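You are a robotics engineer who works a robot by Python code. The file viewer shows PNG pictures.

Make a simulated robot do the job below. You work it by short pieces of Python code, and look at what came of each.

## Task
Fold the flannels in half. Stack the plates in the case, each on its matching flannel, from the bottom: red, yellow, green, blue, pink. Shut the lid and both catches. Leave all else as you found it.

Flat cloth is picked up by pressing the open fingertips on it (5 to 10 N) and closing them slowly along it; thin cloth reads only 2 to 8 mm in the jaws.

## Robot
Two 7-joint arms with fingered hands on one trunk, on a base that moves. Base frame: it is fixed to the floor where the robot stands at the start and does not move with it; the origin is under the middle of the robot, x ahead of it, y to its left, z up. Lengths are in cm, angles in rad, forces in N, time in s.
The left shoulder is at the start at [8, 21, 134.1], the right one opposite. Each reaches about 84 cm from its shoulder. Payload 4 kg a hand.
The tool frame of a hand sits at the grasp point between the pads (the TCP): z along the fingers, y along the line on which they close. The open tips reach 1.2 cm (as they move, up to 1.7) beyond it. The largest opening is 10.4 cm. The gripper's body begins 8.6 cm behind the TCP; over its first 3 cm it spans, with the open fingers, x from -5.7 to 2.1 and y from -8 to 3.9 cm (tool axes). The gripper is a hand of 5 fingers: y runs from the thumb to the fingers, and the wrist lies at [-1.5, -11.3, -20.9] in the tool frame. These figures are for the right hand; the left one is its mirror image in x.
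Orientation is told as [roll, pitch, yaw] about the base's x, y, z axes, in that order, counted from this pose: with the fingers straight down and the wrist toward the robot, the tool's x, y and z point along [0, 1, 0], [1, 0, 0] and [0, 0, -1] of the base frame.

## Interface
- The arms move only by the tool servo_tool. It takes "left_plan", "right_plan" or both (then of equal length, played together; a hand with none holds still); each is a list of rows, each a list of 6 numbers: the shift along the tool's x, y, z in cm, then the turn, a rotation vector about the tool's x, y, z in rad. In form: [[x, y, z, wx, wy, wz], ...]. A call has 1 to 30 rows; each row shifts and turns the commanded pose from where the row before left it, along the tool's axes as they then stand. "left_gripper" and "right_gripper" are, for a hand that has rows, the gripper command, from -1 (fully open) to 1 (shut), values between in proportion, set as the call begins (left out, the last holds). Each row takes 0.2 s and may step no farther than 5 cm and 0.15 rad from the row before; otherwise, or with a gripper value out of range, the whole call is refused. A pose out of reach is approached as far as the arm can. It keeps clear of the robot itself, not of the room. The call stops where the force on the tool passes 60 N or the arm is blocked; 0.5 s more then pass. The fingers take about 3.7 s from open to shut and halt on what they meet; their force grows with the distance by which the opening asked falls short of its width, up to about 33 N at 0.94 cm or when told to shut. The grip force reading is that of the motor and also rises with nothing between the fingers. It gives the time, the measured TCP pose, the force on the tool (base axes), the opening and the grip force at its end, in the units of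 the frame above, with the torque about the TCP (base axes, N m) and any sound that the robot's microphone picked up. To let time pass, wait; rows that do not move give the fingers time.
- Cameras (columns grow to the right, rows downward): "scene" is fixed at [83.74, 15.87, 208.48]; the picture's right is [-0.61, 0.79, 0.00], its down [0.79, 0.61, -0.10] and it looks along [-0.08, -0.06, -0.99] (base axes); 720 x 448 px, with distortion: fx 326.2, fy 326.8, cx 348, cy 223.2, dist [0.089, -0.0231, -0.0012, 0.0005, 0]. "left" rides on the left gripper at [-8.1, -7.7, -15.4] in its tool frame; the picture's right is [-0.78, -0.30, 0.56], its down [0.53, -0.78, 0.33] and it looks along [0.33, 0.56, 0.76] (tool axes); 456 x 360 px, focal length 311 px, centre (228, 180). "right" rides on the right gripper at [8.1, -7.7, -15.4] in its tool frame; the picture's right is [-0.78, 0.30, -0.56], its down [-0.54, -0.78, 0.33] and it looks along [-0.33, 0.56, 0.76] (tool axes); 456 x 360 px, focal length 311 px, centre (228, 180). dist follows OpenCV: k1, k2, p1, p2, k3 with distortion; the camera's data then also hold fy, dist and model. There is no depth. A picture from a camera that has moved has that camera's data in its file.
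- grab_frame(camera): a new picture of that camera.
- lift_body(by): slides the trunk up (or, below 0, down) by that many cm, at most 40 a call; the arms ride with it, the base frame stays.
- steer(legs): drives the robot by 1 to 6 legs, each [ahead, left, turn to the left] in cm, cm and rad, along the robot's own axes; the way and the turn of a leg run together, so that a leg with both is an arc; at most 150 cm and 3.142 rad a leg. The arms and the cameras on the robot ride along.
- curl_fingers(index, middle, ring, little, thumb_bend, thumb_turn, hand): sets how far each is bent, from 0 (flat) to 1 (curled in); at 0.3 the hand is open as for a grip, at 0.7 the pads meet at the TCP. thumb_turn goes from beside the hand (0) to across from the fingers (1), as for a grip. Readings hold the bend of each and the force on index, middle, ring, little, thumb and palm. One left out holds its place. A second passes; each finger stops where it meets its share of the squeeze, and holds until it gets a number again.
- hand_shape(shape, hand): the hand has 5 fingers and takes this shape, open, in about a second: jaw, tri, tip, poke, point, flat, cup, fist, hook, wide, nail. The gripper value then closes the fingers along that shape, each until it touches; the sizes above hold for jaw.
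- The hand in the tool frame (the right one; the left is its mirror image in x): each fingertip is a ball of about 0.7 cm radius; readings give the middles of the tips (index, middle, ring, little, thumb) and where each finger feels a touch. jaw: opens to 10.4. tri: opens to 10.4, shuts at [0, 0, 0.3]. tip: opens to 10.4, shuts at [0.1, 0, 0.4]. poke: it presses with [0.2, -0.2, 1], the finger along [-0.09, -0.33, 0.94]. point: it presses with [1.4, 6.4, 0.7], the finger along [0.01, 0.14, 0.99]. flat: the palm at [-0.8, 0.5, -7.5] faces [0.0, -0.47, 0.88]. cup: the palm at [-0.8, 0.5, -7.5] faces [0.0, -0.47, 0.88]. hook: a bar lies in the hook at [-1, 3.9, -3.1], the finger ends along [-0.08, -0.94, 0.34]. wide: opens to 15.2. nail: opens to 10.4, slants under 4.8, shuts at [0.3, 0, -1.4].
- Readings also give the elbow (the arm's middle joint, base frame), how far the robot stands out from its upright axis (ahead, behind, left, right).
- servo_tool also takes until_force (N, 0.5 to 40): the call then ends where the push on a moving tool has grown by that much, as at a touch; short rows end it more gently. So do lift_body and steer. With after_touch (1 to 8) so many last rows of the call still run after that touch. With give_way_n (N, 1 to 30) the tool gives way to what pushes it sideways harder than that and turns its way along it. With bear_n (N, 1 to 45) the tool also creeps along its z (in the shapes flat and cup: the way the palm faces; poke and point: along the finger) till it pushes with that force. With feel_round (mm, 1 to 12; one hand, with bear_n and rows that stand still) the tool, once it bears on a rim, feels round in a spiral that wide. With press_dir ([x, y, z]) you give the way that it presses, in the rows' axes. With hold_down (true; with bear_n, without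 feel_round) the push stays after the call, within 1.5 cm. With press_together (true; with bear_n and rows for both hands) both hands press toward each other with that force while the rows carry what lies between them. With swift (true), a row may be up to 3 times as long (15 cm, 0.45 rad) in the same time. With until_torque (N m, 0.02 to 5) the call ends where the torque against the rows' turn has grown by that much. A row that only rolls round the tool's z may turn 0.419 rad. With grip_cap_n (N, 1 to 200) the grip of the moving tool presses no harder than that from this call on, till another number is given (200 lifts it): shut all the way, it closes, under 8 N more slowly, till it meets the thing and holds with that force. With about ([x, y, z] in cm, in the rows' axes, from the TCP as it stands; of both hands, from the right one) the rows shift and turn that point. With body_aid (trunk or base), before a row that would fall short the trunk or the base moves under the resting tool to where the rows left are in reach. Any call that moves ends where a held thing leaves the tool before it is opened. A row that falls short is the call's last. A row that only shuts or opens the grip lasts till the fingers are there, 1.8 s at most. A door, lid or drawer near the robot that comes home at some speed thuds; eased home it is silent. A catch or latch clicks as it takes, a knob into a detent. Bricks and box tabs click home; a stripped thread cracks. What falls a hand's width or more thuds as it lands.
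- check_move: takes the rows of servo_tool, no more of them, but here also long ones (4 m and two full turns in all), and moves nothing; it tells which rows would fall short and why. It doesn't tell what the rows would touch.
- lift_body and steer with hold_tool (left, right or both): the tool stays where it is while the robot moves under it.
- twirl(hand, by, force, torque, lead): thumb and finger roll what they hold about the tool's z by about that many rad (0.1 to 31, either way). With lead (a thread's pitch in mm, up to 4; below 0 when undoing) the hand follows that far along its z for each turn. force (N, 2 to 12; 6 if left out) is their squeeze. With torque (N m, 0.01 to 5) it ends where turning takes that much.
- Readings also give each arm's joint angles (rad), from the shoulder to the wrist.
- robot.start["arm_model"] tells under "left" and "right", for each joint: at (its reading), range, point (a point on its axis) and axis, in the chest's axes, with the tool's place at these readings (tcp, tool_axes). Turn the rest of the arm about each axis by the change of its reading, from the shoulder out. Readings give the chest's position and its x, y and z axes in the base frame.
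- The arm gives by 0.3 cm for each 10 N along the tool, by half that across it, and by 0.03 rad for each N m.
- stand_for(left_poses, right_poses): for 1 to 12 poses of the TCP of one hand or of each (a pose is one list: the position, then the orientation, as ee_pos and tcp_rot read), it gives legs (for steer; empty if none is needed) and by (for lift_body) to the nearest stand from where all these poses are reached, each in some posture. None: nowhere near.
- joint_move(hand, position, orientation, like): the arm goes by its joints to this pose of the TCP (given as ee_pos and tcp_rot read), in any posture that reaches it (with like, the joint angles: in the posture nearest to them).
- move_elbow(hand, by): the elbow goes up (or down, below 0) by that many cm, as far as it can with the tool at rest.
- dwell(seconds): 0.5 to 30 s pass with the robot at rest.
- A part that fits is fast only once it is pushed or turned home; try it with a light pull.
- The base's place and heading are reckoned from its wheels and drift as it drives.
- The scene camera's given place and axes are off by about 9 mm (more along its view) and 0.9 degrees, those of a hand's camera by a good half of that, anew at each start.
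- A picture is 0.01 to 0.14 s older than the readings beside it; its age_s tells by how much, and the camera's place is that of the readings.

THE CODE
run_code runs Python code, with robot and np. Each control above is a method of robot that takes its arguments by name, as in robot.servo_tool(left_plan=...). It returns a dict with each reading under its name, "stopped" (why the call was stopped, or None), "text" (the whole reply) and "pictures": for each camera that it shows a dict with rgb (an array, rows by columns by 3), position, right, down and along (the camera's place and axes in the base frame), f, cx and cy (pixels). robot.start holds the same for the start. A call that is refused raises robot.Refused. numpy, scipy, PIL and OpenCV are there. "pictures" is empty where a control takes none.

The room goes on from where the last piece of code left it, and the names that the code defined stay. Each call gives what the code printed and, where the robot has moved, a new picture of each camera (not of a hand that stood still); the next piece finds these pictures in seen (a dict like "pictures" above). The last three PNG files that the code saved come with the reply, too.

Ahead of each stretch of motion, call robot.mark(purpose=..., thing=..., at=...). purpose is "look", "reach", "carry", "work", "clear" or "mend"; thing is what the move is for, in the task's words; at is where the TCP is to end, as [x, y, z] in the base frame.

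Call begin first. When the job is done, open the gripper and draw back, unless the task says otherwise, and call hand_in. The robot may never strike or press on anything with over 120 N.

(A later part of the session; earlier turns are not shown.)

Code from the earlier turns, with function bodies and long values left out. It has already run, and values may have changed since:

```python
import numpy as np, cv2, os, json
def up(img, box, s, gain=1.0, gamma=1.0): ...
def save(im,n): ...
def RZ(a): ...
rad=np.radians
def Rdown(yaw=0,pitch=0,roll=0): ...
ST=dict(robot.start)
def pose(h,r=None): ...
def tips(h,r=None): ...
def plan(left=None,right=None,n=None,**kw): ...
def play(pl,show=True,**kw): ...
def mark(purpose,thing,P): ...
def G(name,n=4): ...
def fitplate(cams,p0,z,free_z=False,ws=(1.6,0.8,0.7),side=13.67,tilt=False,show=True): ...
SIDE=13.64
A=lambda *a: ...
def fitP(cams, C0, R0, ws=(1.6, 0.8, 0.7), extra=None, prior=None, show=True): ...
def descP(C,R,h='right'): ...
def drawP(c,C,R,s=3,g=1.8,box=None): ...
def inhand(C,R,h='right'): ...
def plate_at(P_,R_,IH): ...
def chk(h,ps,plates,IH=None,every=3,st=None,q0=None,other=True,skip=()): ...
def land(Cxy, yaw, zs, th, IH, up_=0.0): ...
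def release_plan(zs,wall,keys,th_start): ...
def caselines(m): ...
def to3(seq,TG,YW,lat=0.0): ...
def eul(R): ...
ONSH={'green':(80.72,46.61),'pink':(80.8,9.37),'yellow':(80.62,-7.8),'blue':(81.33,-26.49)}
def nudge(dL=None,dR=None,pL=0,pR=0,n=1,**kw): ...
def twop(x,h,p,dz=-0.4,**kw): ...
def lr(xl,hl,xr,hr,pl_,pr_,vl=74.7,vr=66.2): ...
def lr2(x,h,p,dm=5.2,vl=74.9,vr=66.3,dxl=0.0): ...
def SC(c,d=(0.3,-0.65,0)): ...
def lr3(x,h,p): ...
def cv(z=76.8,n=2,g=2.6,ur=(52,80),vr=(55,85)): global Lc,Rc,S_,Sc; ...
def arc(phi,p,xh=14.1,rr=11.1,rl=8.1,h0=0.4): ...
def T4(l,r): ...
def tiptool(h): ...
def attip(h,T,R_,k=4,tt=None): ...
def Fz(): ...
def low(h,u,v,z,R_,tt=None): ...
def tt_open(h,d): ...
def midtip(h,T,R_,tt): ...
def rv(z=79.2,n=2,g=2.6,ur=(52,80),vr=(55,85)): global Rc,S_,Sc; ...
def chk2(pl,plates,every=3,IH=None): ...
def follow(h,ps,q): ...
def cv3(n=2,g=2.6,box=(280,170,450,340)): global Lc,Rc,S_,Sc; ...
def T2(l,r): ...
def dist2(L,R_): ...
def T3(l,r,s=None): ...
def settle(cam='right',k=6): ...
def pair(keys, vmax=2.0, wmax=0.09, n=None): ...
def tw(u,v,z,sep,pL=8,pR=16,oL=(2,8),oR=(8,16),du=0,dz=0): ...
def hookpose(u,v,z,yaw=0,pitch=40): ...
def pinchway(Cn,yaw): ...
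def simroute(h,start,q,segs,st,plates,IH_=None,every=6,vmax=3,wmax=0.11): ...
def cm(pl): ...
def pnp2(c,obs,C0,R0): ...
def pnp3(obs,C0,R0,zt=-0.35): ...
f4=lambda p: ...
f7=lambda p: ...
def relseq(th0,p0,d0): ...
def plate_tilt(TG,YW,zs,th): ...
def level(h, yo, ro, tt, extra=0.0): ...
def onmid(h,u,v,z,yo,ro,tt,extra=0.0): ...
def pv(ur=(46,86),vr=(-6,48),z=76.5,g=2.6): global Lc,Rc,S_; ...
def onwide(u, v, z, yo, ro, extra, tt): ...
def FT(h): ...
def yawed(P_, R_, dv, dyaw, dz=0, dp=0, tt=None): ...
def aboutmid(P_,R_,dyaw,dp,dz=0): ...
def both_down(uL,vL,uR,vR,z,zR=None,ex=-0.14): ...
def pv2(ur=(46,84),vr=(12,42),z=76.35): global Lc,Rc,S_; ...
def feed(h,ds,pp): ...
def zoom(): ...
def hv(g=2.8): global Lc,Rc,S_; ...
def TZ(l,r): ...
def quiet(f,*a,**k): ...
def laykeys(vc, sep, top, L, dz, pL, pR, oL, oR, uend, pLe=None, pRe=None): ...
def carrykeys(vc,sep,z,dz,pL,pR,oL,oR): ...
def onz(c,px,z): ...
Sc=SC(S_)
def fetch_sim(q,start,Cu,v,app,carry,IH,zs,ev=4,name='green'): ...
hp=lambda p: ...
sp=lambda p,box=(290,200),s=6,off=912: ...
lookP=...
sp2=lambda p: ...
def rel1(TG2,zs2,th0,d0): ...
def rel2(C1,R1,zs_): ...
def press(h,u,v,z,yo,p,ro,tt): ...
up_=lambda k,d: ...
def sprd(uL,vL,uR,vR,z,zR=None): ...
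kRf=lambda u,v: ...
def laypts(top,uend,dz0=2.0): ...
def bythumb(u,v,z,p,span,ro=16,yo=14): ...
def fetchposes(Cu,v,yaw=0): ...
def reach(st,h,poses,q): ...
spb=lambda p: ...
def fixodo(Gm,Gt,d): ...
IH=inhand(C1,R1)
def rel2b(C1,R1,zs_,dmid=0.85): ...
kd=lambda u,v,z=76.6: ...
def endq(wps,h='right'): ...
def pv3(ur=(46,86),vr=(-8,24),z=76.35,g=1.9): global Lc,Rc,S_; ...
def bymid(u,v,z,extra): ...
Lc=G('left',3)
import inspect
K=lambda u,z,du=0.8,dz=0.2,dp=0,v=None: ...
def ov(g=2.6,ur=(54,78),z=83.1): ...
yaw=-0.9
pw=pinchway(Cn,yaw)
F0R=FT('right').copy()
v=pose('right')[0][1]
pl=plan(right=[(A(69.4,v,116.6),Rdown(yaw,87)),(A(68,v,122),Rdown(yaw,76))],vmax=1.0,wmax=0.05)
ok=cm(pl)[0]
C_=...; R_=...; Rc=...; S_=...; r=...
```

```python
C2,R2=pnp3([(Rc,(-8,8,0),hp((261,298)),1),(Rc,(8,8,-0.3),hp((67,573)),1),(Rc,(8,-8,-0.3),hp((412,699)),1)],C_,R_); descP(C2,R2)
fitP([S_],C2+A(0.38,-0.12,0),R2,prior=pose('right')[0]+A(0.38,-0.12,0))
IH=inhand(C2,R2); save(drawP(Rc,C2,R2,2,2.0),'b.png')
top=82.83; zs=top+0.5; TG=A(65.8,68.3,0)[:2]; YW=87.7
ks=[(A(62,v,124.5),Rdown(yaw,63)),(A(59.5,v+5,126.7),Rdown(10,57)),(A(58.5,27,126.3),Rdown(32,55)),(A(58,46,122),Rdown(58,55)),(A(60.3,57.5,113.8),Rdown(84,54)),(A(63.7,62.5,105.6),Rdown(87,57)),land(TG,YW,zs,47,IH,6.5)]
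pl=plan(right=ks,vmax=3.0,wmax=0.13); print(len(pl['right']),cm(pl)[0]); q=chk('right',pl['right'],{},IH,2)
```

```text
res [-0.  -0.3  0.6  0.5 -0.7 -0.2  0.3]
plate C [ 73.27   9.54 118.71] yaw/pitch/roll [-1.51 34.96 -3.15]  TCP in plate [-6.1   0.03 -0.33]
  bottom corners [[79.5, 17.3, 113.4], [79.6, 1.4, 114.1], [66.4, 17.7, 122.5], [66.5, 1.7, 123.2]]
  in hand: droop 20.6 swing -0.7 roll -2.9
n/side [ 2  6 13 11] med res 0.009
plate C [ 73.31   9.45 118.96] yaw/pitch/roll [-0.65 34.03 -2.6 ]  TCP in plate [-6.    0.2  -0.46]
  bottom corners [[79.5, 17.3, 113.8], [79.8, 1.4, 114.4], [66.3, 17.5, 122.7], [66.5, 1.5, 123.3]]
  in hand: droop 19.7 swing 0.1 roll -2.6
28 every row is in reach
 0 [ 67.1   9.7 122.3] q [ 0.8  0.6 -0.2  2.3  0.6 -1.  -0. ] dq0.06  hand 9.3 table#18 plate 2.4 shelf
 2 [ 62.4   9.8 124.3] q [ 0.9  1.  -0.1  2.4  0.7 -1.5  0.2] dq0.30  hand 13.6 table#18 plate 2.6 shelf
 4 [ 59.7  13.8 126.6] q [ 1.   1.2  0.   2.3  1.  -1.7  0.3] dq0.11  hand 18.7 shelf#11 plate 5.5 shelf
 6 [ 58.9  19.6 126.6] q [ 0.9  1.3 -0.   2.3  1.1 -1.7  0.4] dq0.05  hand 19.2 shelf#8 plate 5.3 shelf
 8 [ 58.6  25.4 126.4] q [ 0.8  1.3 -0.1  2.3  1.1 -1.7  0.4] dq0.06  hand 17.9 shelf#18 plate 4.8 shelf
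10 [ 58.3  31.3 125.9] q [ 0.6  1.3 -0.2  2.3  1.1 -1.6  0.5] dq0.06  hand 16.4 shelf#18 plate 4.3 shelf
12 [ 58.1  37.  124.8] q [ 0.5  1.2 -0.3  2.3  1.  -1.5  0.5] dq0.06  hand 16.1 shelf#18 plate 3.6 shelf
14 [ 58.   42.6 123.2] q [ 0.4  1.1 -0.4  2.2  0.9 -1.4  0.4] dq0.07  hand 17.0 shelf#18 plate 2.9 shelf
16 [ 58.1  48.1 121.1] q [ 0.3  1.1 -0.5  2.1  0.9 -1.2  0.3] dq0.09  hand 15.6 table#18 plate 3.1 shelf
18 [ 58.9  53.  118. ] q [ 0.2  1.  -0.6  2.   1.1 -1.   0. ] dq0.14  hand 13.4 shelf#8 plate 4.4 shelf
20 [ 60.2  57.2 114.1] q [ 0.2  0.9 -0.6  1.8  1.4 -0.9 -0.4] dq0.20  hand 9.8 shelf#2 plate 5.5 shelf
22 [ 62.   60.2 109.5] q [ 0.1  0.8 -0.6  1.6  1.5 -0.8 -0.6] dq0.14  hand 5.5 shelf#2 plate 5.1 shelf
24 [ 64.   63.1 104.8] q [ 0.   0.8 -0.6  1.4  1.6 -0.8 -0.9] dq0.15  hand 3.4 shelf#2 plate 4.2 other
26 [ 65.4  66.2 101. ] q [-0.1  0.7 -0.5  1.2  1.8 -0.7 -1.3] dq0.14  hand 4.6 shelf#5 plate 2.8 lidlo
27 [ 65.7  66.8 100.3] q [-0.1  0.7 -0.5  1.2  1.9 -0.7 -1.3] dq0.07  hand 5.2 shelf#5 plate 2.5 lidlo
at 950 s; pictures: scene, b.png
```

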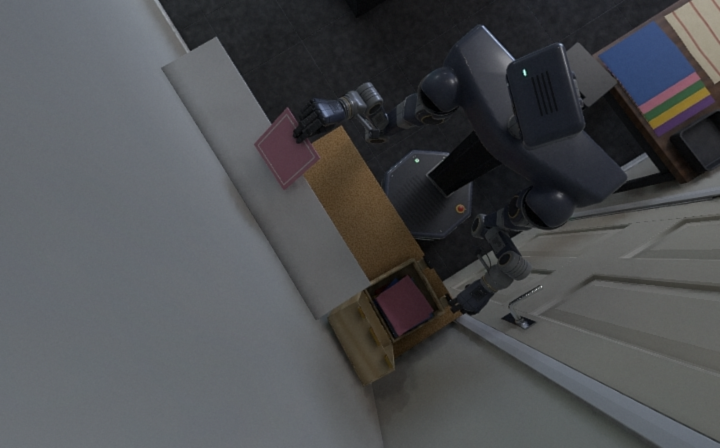

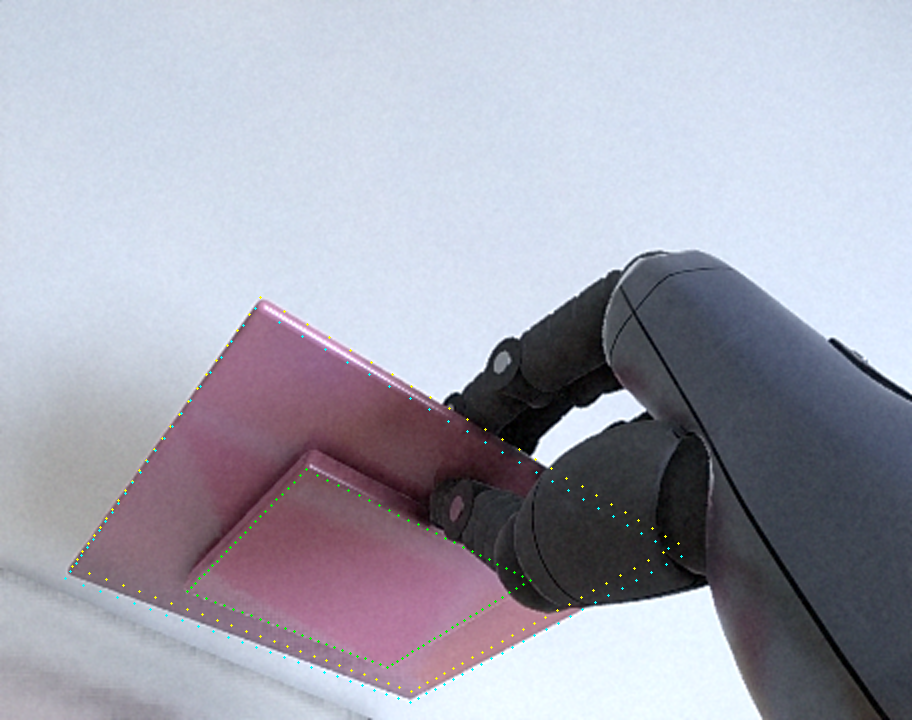

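```python
r=play(pl)
lookP(); descP(C_,R_); res=fitP([Sc,Lc],C_,R_,prior=pose('right')[0])
```

```text
t 956.2 stopped None stand [ 16.65  38.53   8.04 112.85]
  | right joints allow a turn about the tool's z of: [0.349, -2.094]
  | stops so far: 2, the hardest at 64 N
  right tcp [ 65.82  66.8  100.07] F [ 0.77  0.81 -3.  ] gap 0.0 ff [17.1, 16.3, 0.0, 0.0, 35.8, 0.0] el [45.75 22.46 89.  ] q [-0.11  0.71 -0.54  1.25  1.86 -0.69 -1.29]
plate C [66.08 71.18 95.81] yaw/pitch/roll [86.95 47.36 -0.36]  TCP in plate [-6.1   0.03 -0.33]
  bottom corners [[58.4, 76.6, 89.5], [74.3, 75.8, 89.6], [57.8, 65.8, 101.3], [73.8, 65.0, 101.4]]
  in hand: droop 20.6 swing -0.7 roll -2.9
few 0
at 956 s; pictures: scene, right, a.png, b.png
```

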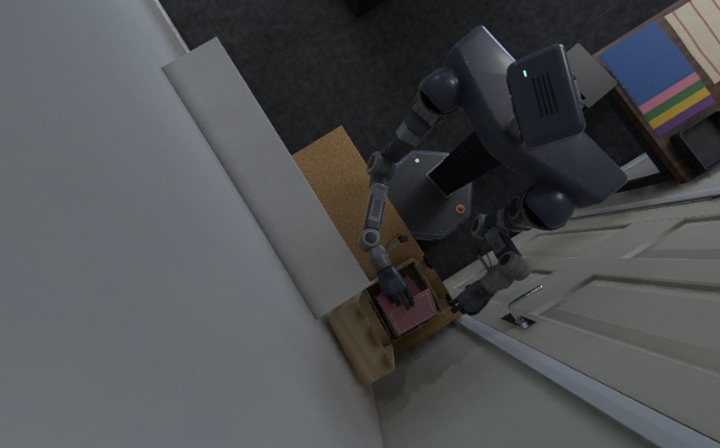

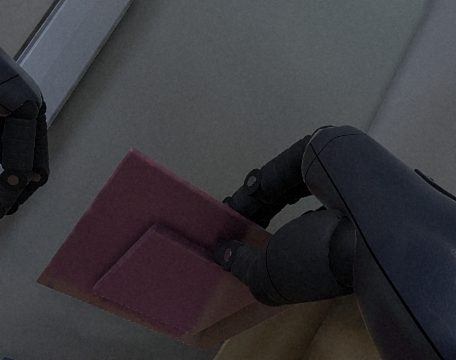

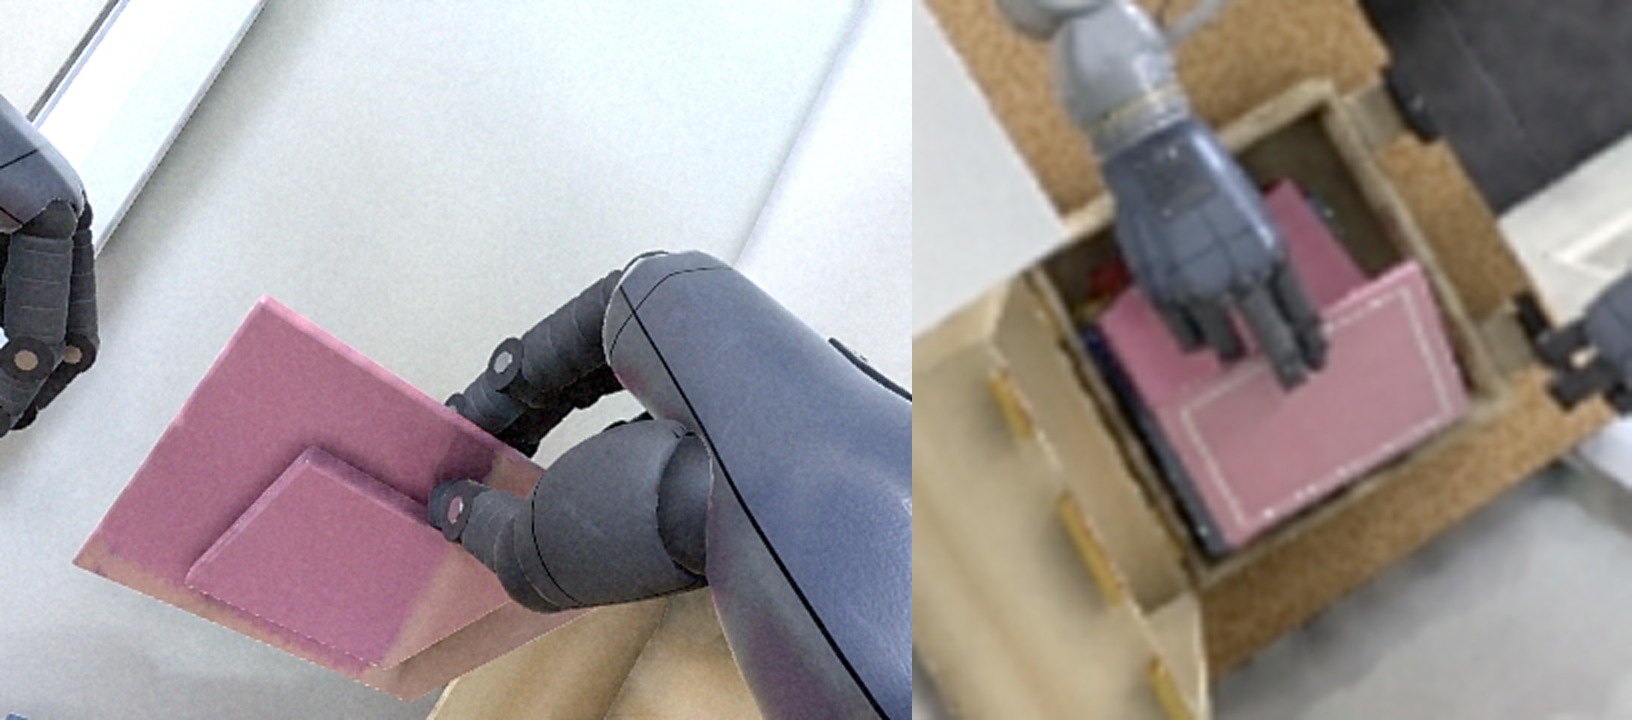

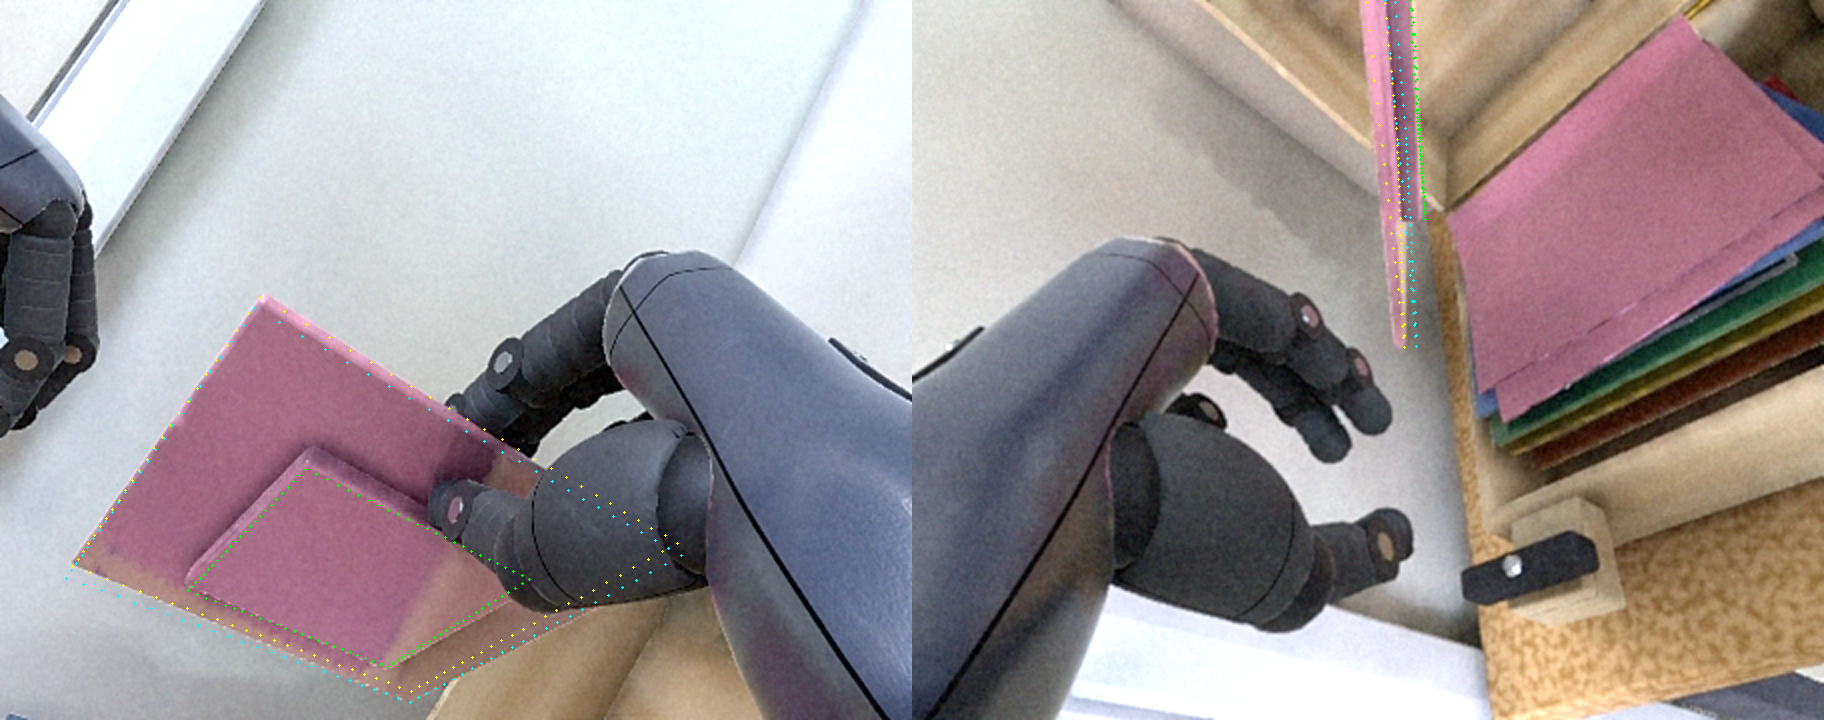

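```python
L_park=Lc
obs=[(Rc,(-8,8,0),hp((264,295)),1),(Rc,(8,8,-0.3),hp((73,563)),1),(Rc,(8,-8,-0.3),hp((403,701)),1),
     (Sc,(-8,8,0),sp2((1415,261)),2),(Sc,(8,8,0),sp2((1468,411)),2),(Sc,(8,-8,0),sp2((1231,549)),2),(Sc,(-8,-8,0),sp2((1158,405)),1),(Lc,(8,8,-0.1),hp((1399-912,349)),1)]
C2,R2=pnp3(obs,C_,R_); descP(C2,R2); IH=inhand(C2,R2)
save(np.hstack([drawP(Rc,C2,R2,2,2.6),drawP(Sc,C2,R2,6,2.4,(345,245,465,365))]),'b.png')
ks=[land(TG,YW,zs,42,IH,2.4)]
pl=plan(right=ks,vmax=1.4,wmax=0.05); print(len(pl['right']),cm(pl)[0]); q=chk('right',pl['right']+[land(TG,YW,zs,38,IH,0.4),land(TG,YW,zs,37.5,IH,-0.1)],{},IH,2)
```

```text
res [ 0.6  0.  -1.3  0.1  1.7 -1.   1.4  2.4  0.5  0.5  0.4 -1.   0.1  1.5 -0.1  0.2  1.7]
plate C [66.05 71.2  95.79] yaw/pitch/roll [88.   46.36  1.83]  TCP in plate [-6.13  0.06 -0.24]
  bottom corners [[58.2, 76.8, 89.8], [74.2, 75.9, 89.5], [57.8, 65.8, 101.4], [73.8, 64.9, 101.1]]
  in hand: droop 19.7 swing 0.1 roll -1.3
6 every row is in reach
 0 [65.8 66.7 99.7] q [-0.1  0.7 -0.5  1.2  1.9 -0.7 -1.4] dq0.06  hand 5.5 shelf#5 plate 2.4 lidlo
 2 [65.7 66.4 97.7] q [-0.1  0.7 -0.5  1.1  2.  -0.8 -1.5] dq0.08  hand 7.0 shelf#5 plate 2.4 lidlo
 4 [65.7 66.  95.8] q [-0.2  0.6 -0.4  1.1  2.1 -0.8 -1.6] dq0.06  hand 7.1 lidmid#5 plate 2.5 lidlo
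 6 [65.6 65.3 92.6] q [-0.2  0.6 -0.3  1.   2.2 -0.9 -1.8] dq0.19  hand 7.1 table#20 plate 2.5 lidlo
 7 [65.6 65.3 92. ] q [-0.2  0.6 -0.3  1.   2.2 -0.9 -1.9] dq0.03  hand 6.4 table#2 plate 2.2 cB
at 956 s; pictures: scene, b.png
```

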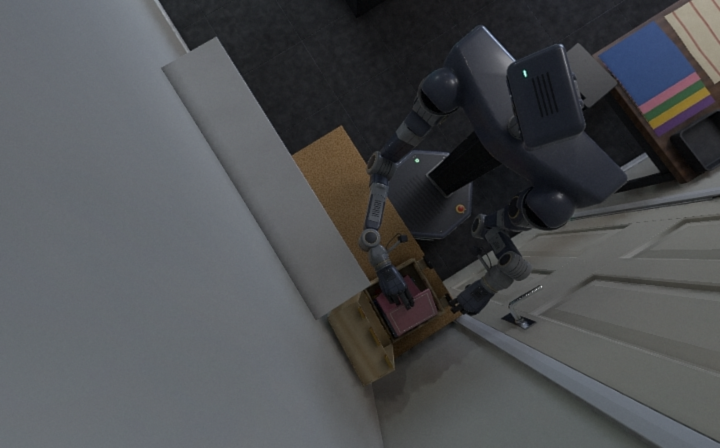

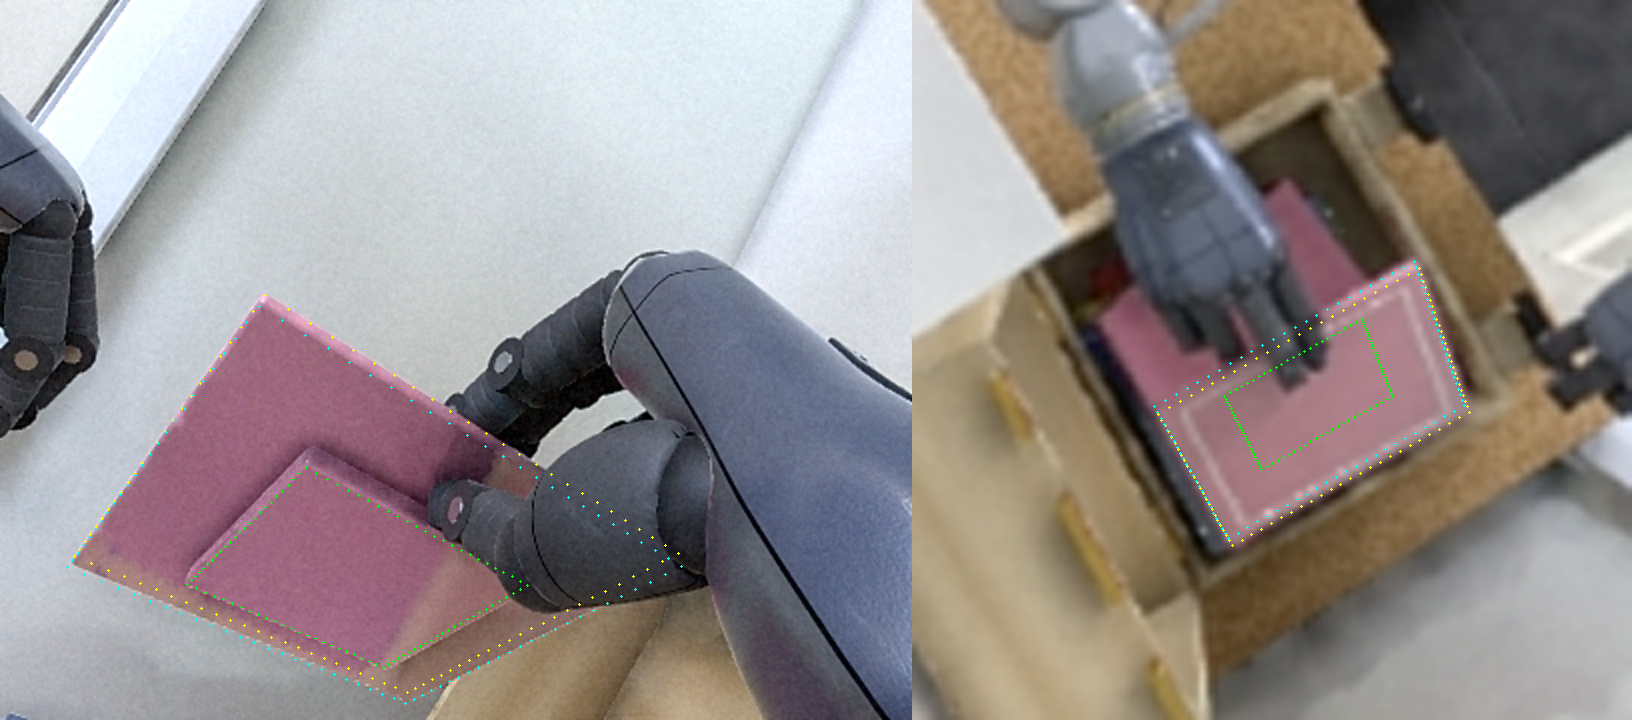

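```python
F0R=FT('right').copy()
ks=[land(TG,YW,zs,42,IH,2.2),land(TG,YW,zs,38,IH,0.4),land(TG,YW,zs,37.5,IH,-0.1)]
pl=plan(right=ks,vmax=1.0,wmax=0.04); ok=cm(pl)[0]; print(len(pl['right']),ok)
if ok.startswith('every'):
    mark('carry','pink plate',ks[-1][0])
    r=play(pl); print(FT('right')-F0R)
    lookP(); descP(C_,R_); res=fitP([Sc,Lc],C_,R_,prior=pose('right')[0])
```

```text
11 every row is in reach
t 958.8 stopped None stand [ 16.65  38.53   8.04 112.85]
  | right joints allow a turn about the tool's z of: [0.698, -1.745]
  | stops so far: 2, the hardest at 64 N
  right tcp [65.6  65.25 92.04] F [ 0.73  1.53 -3.  ] gap 0.0 ff [18.1, 16.5, 0.1, 0.0, 37.1, 0.0] el [41.57 23.68 86.5 ] q [-0.23  0.57 -0.32  1.    2.19 -0.93 -1.85]
[-0.05  0.73  0.   -0.13  0.08  0.25]
plate C [65.82 70.25 88.5 ] yaw/pitch/roll [88.2  37.42  0.51]  TCP in plate [-6.13  0.06 -0.24]
  bottom corners [[58.0, 76.6, 83.3], [74.0, 76.0, 83.2], [57.6, 63.9, 93.0], [73.6, 63.3, 92.9]]
  in hand: droop 19.7 swing 0.1 roll -1.3
n/side [1 4 5 2] med res 0.002
plate C [65.77 69.96 88.7 ] yaw/pitch/roll [87.75 37.72  0.07]  TCP in plate [-5.78 -0.01 -0.25]
  bottom corners [[58.0, 76.3, 83.4], [74.0, 75.7, 83.4], [57.5, 63.7, 93.2], [73.5, 63.0, 93.2]]
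  in hand: droop 20.0 swing -0.3 roll -1.6
at 959 s; pictures: scene, right, a.png, b.png
```

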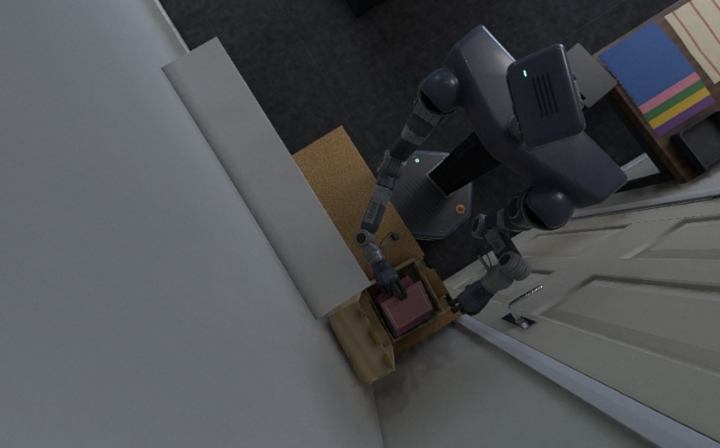

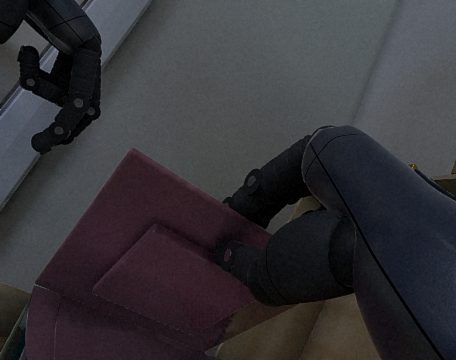

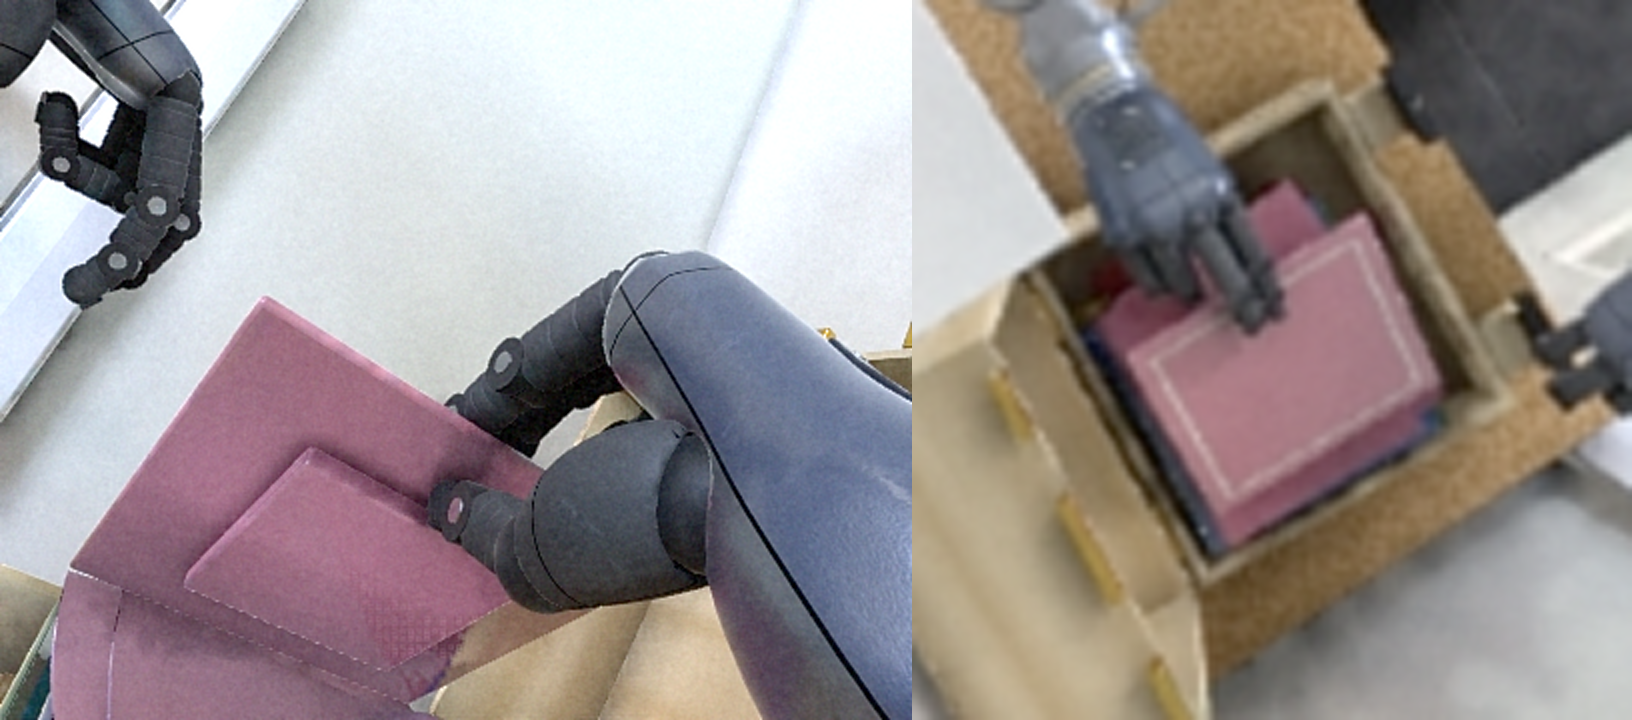

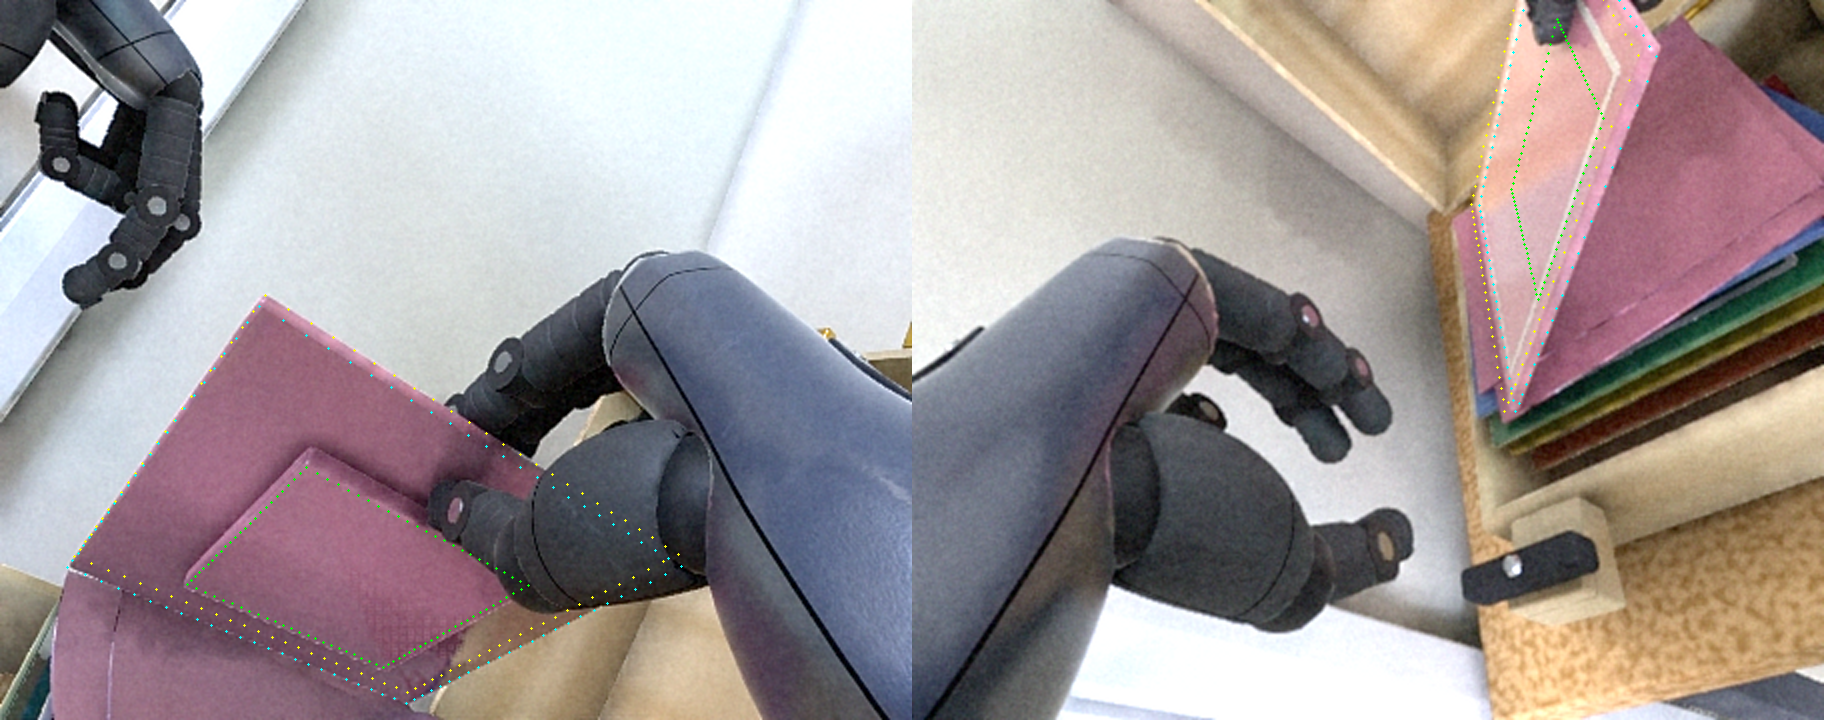

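```python
r=nudge(dR=(0,0,-0.32),n=2); print(FT('right')-F0R)
lookP(); descP(C_,R_)
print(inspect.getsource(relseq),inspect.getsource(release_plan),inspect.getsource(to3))
```

```text
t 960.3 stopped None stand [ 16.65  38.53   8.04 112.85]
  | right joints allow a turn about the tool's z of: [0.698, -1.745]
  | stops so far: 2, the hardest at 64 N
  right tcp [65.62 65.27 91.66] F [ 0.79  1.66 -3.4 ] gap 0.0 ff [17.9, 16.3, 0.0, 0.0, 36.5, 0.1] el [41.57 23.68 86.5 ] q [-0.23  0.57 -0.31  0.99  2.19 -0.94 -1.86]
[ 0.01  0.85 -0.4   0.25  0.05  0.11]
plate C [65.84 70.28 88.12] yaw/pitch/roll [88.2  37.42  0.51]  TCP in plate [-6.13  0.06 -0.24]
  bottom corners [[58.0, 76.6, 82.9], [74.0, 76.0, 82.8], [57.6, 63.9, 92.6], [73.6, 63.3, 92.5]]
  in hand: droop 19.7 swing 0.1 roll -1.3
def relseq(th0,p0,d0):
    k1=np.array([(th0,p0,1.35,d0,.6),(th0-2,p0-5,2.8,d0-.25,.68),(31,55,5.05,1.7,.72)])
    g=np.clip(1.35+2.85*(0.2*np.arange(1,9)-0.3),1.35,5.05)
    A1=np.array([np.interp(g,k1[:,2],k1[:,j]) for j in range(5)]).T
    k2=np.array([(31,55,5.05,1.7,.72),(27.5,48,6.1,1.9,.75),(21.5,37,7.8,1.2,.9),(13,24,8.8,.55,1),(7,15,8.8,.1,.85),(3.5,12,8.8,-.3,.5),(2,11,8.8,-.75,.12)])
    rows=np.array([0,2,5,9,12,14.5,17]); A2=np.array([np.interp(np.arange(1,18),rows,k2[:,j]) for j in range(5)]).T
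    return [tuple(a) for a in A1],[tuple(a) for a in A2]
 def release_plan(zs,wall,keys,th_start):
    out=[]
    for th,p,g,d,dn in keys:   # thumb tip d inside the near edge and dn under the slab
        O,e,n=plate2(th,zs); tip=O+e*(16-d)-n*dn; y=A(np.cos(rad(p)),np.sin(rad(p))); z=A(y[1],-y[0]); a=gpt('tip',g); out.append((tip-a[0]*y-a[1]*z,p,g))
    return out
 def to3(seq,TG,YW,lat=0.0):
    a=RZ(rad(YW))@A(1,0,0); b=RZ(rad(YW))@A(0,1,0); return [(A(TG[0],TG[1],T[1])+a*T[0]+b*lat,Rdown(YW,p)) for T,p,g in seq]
at 960 s; pictures: scene, right, a.png, b.png
```

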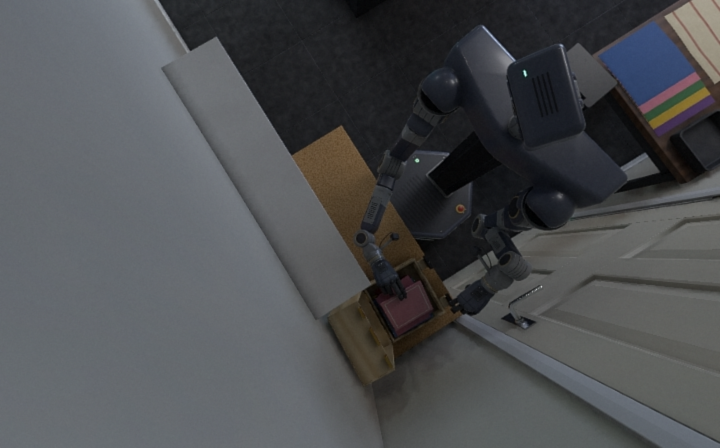

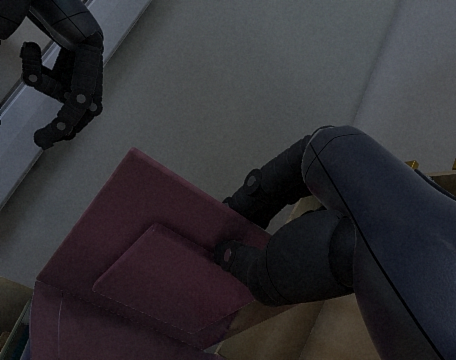

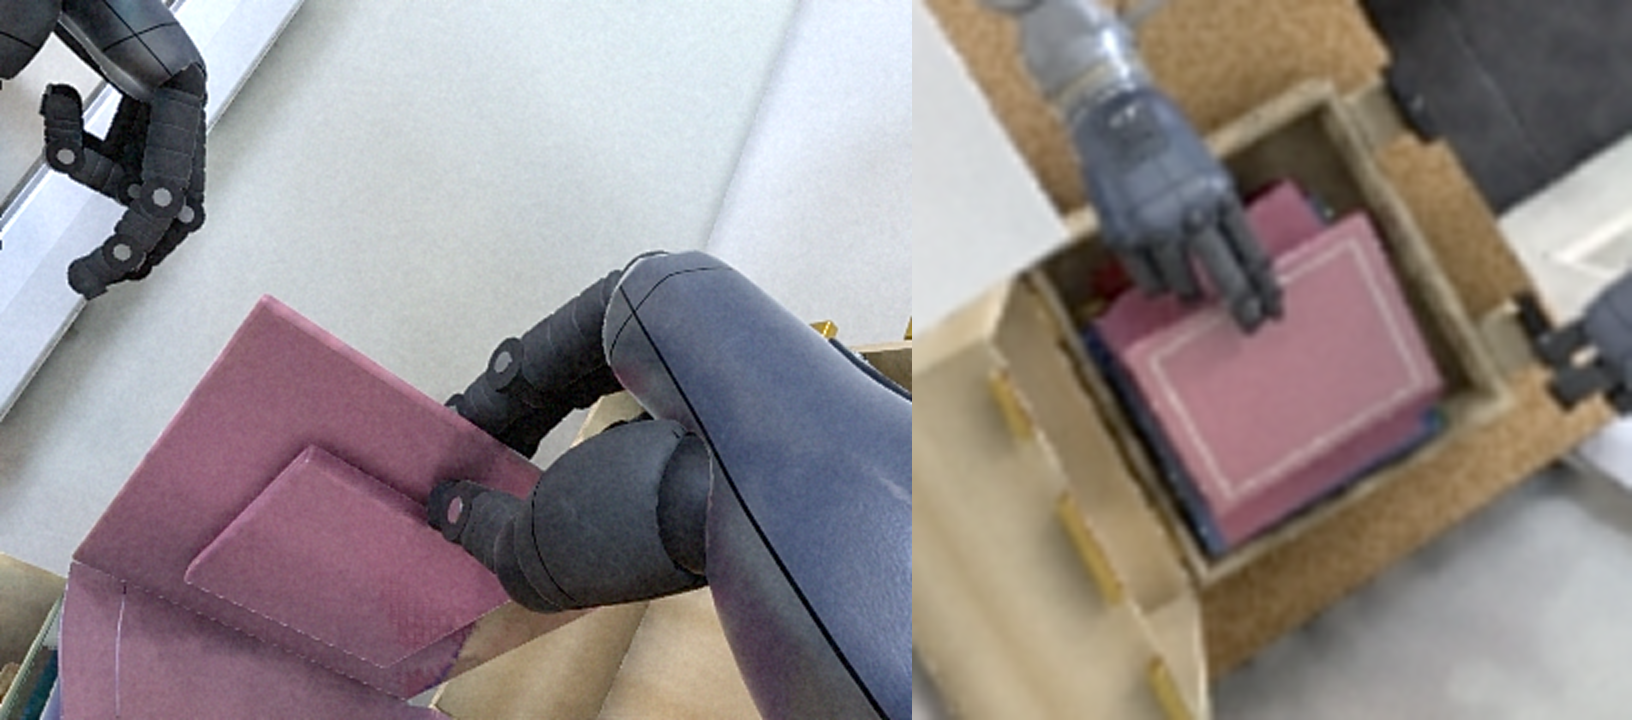

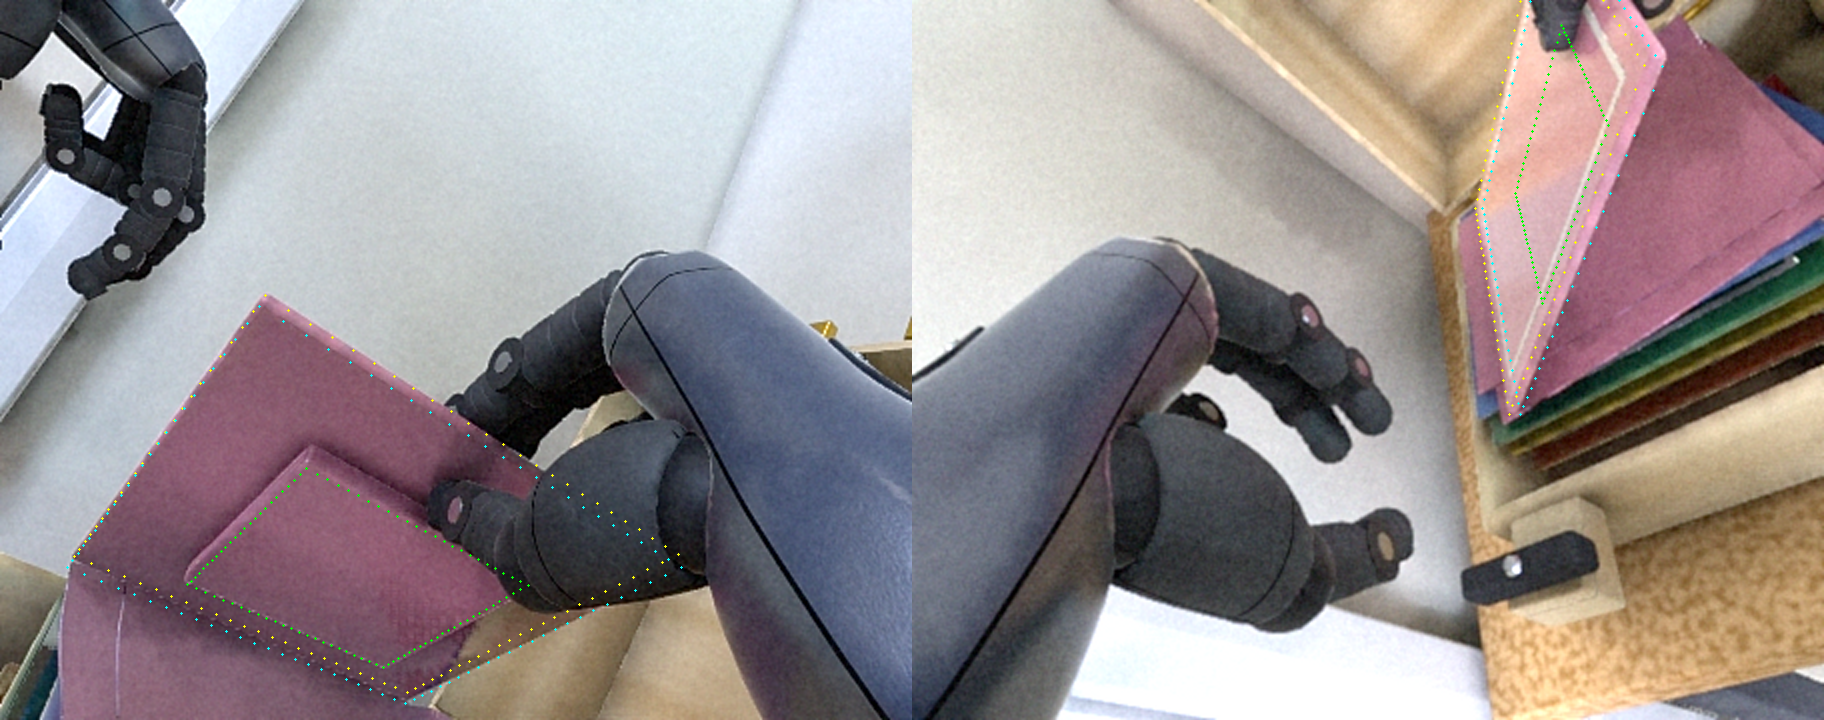

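```python
obs=[(Rc,(-8,8,0),hp((265,294)),1),(Rc,(8,8,-0.3),hp((72,560)),1),(Rc,(8,-8,-0.3),hp((405,699)),1)]
C2,R2=pnp3(obs,C_,R_); descP(C2,R2)
E=C2+R2@A(8,0,-0.5); dirv=RZ(rad(YW))@A(1,0,0); TGm=(E-8*dirv)[:2]; print(E,TGm, R2.T@(tips('right')[4]-C2))
ps1,k2=rel1(TGm+0.3*dirv[:2],E[2]+0.1,37.3,2.5)
for p in ps1: print(p[0].round(2),np.round(eul(p[1]),1))
pl={'right':ps1}; print(cm(pl)[0]); q=chk('right',ps1,{},None,3)
```

```text
res [-0. -0.  0.  0. -0. -0.  0.]
plate C [65.83 70.44 88.14] yaw/pitch/roll [88.15 37.42  1.05]  TCP in plate [-6.24  0.04 -0.35]
  bottom corners [[58.0, 76.8, 83.0], [74.0, 76.1, 82.8], [57.6, 64.1, 92.7], [73.6, 63.4, 92.5]]
  in hand: droop 19.7 swing 0.1 roll -0.8
[66.02 76.49 82.89] [65.7  68.49] [-5.84  0.03 -0.98]
start offset [ 0.03 -0.51  0.33] [ 0.8  1.4 -0.8]
[65.62 65.27 91.66] [ 82 -72   5]
[65.61 65.22 91.75] [ 83 -71   5]
[65.61 65.21 91.87] [ 84 -69   4]
[65.6  65.24 91.96] [ 85 -67   2]
[65.59 65.26 92.01] [ 86 -64   2]
[65.58 65.28 92.05] [ 87 -61   1]
[65.58 65.33 92.07] [ 87 -58   0]
[65.57 65.41 92.06] [ 88 -55   0]
every row is in reach
 0 [65.6 65.3 91.7] q [-0.2  0.6 -0.3  0.9  2.2 -1.  -1.9] dq0.05  hand 5.9 table#2 
 3 [65.6 65.2 92. ] q [-0.2  0.6 -0.4  1.   2.1 -0.9 -1.7] dq0.05  hand 7.1 lidlo#5 
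 6 [65.6 65.3 92.1] q [-0.1  0.7 -0.5  1.1  1.9 -0.8 -1.5] dq0.09  hand 7.1 lidmid#5 
 7 [65.6 65.4 92.1] q [-0.1  0.7 -0.5  1.1  1.8 -0.8 -1.4] dq0.08  hand 7.0 lidmid#5
at 960 s; pictures: scene
```

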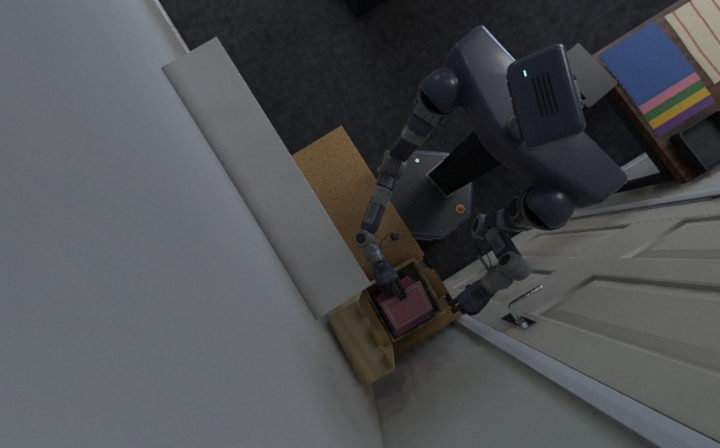

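```python
r=play(pl,right_gripper=0.3)
lookP(); C0,R0=plate_tilt(TGm,YW,E[2],31)
res=fitP([Sc,Lc],C0,R0)
if res is not None:
    C1,R1=res; print('thumb',R1.T@(tips('right')[4]-C1))
    save(np.hstack([drawP(Rc,C1,R1,2,2.8),drawP(Lc,C1,R1,2,2.8)]),'b.png')
```

```text
t 964.0 stopped None stand [ 16.65  38.53   8.04 112.9 ]
  | right joints allow a turn about the tool's z of: [0.349, -2.094]
  | stops so far: 2, the hardest at 64 N
  right tcp [65.51 65.38 92.08] F [ 0.6   1.28 -2.6 ] gap 3.84 ff [0.0, 0.1, 0.1, 0.1, 1.5, 0.1] el [44.65 21.41 88.1 ] q [-0.07  0.66 -0.57  1.17  1.8  -0.8  -1.38]
n/side [ 2 10 18  2] med res 0.007
plate C [65.99 70.35 87.35] yaw/pitch/roll [86.72 28.59  1.12]  TCP in plate [-6.64  0.23  1.76]
  bottom corners [[58.4, 77.7, 83.2], [74.4, 76.6, 82.9], [57.6, 63.6, 90.9], [73.5, 62.6, 90.6]]
  in hand: droop -6.4 swing -0.8 roll 1.7
thumb [-6.55  0.14 -1.02]
at 964 s; pictures: scene, right, a.png, b.png
```

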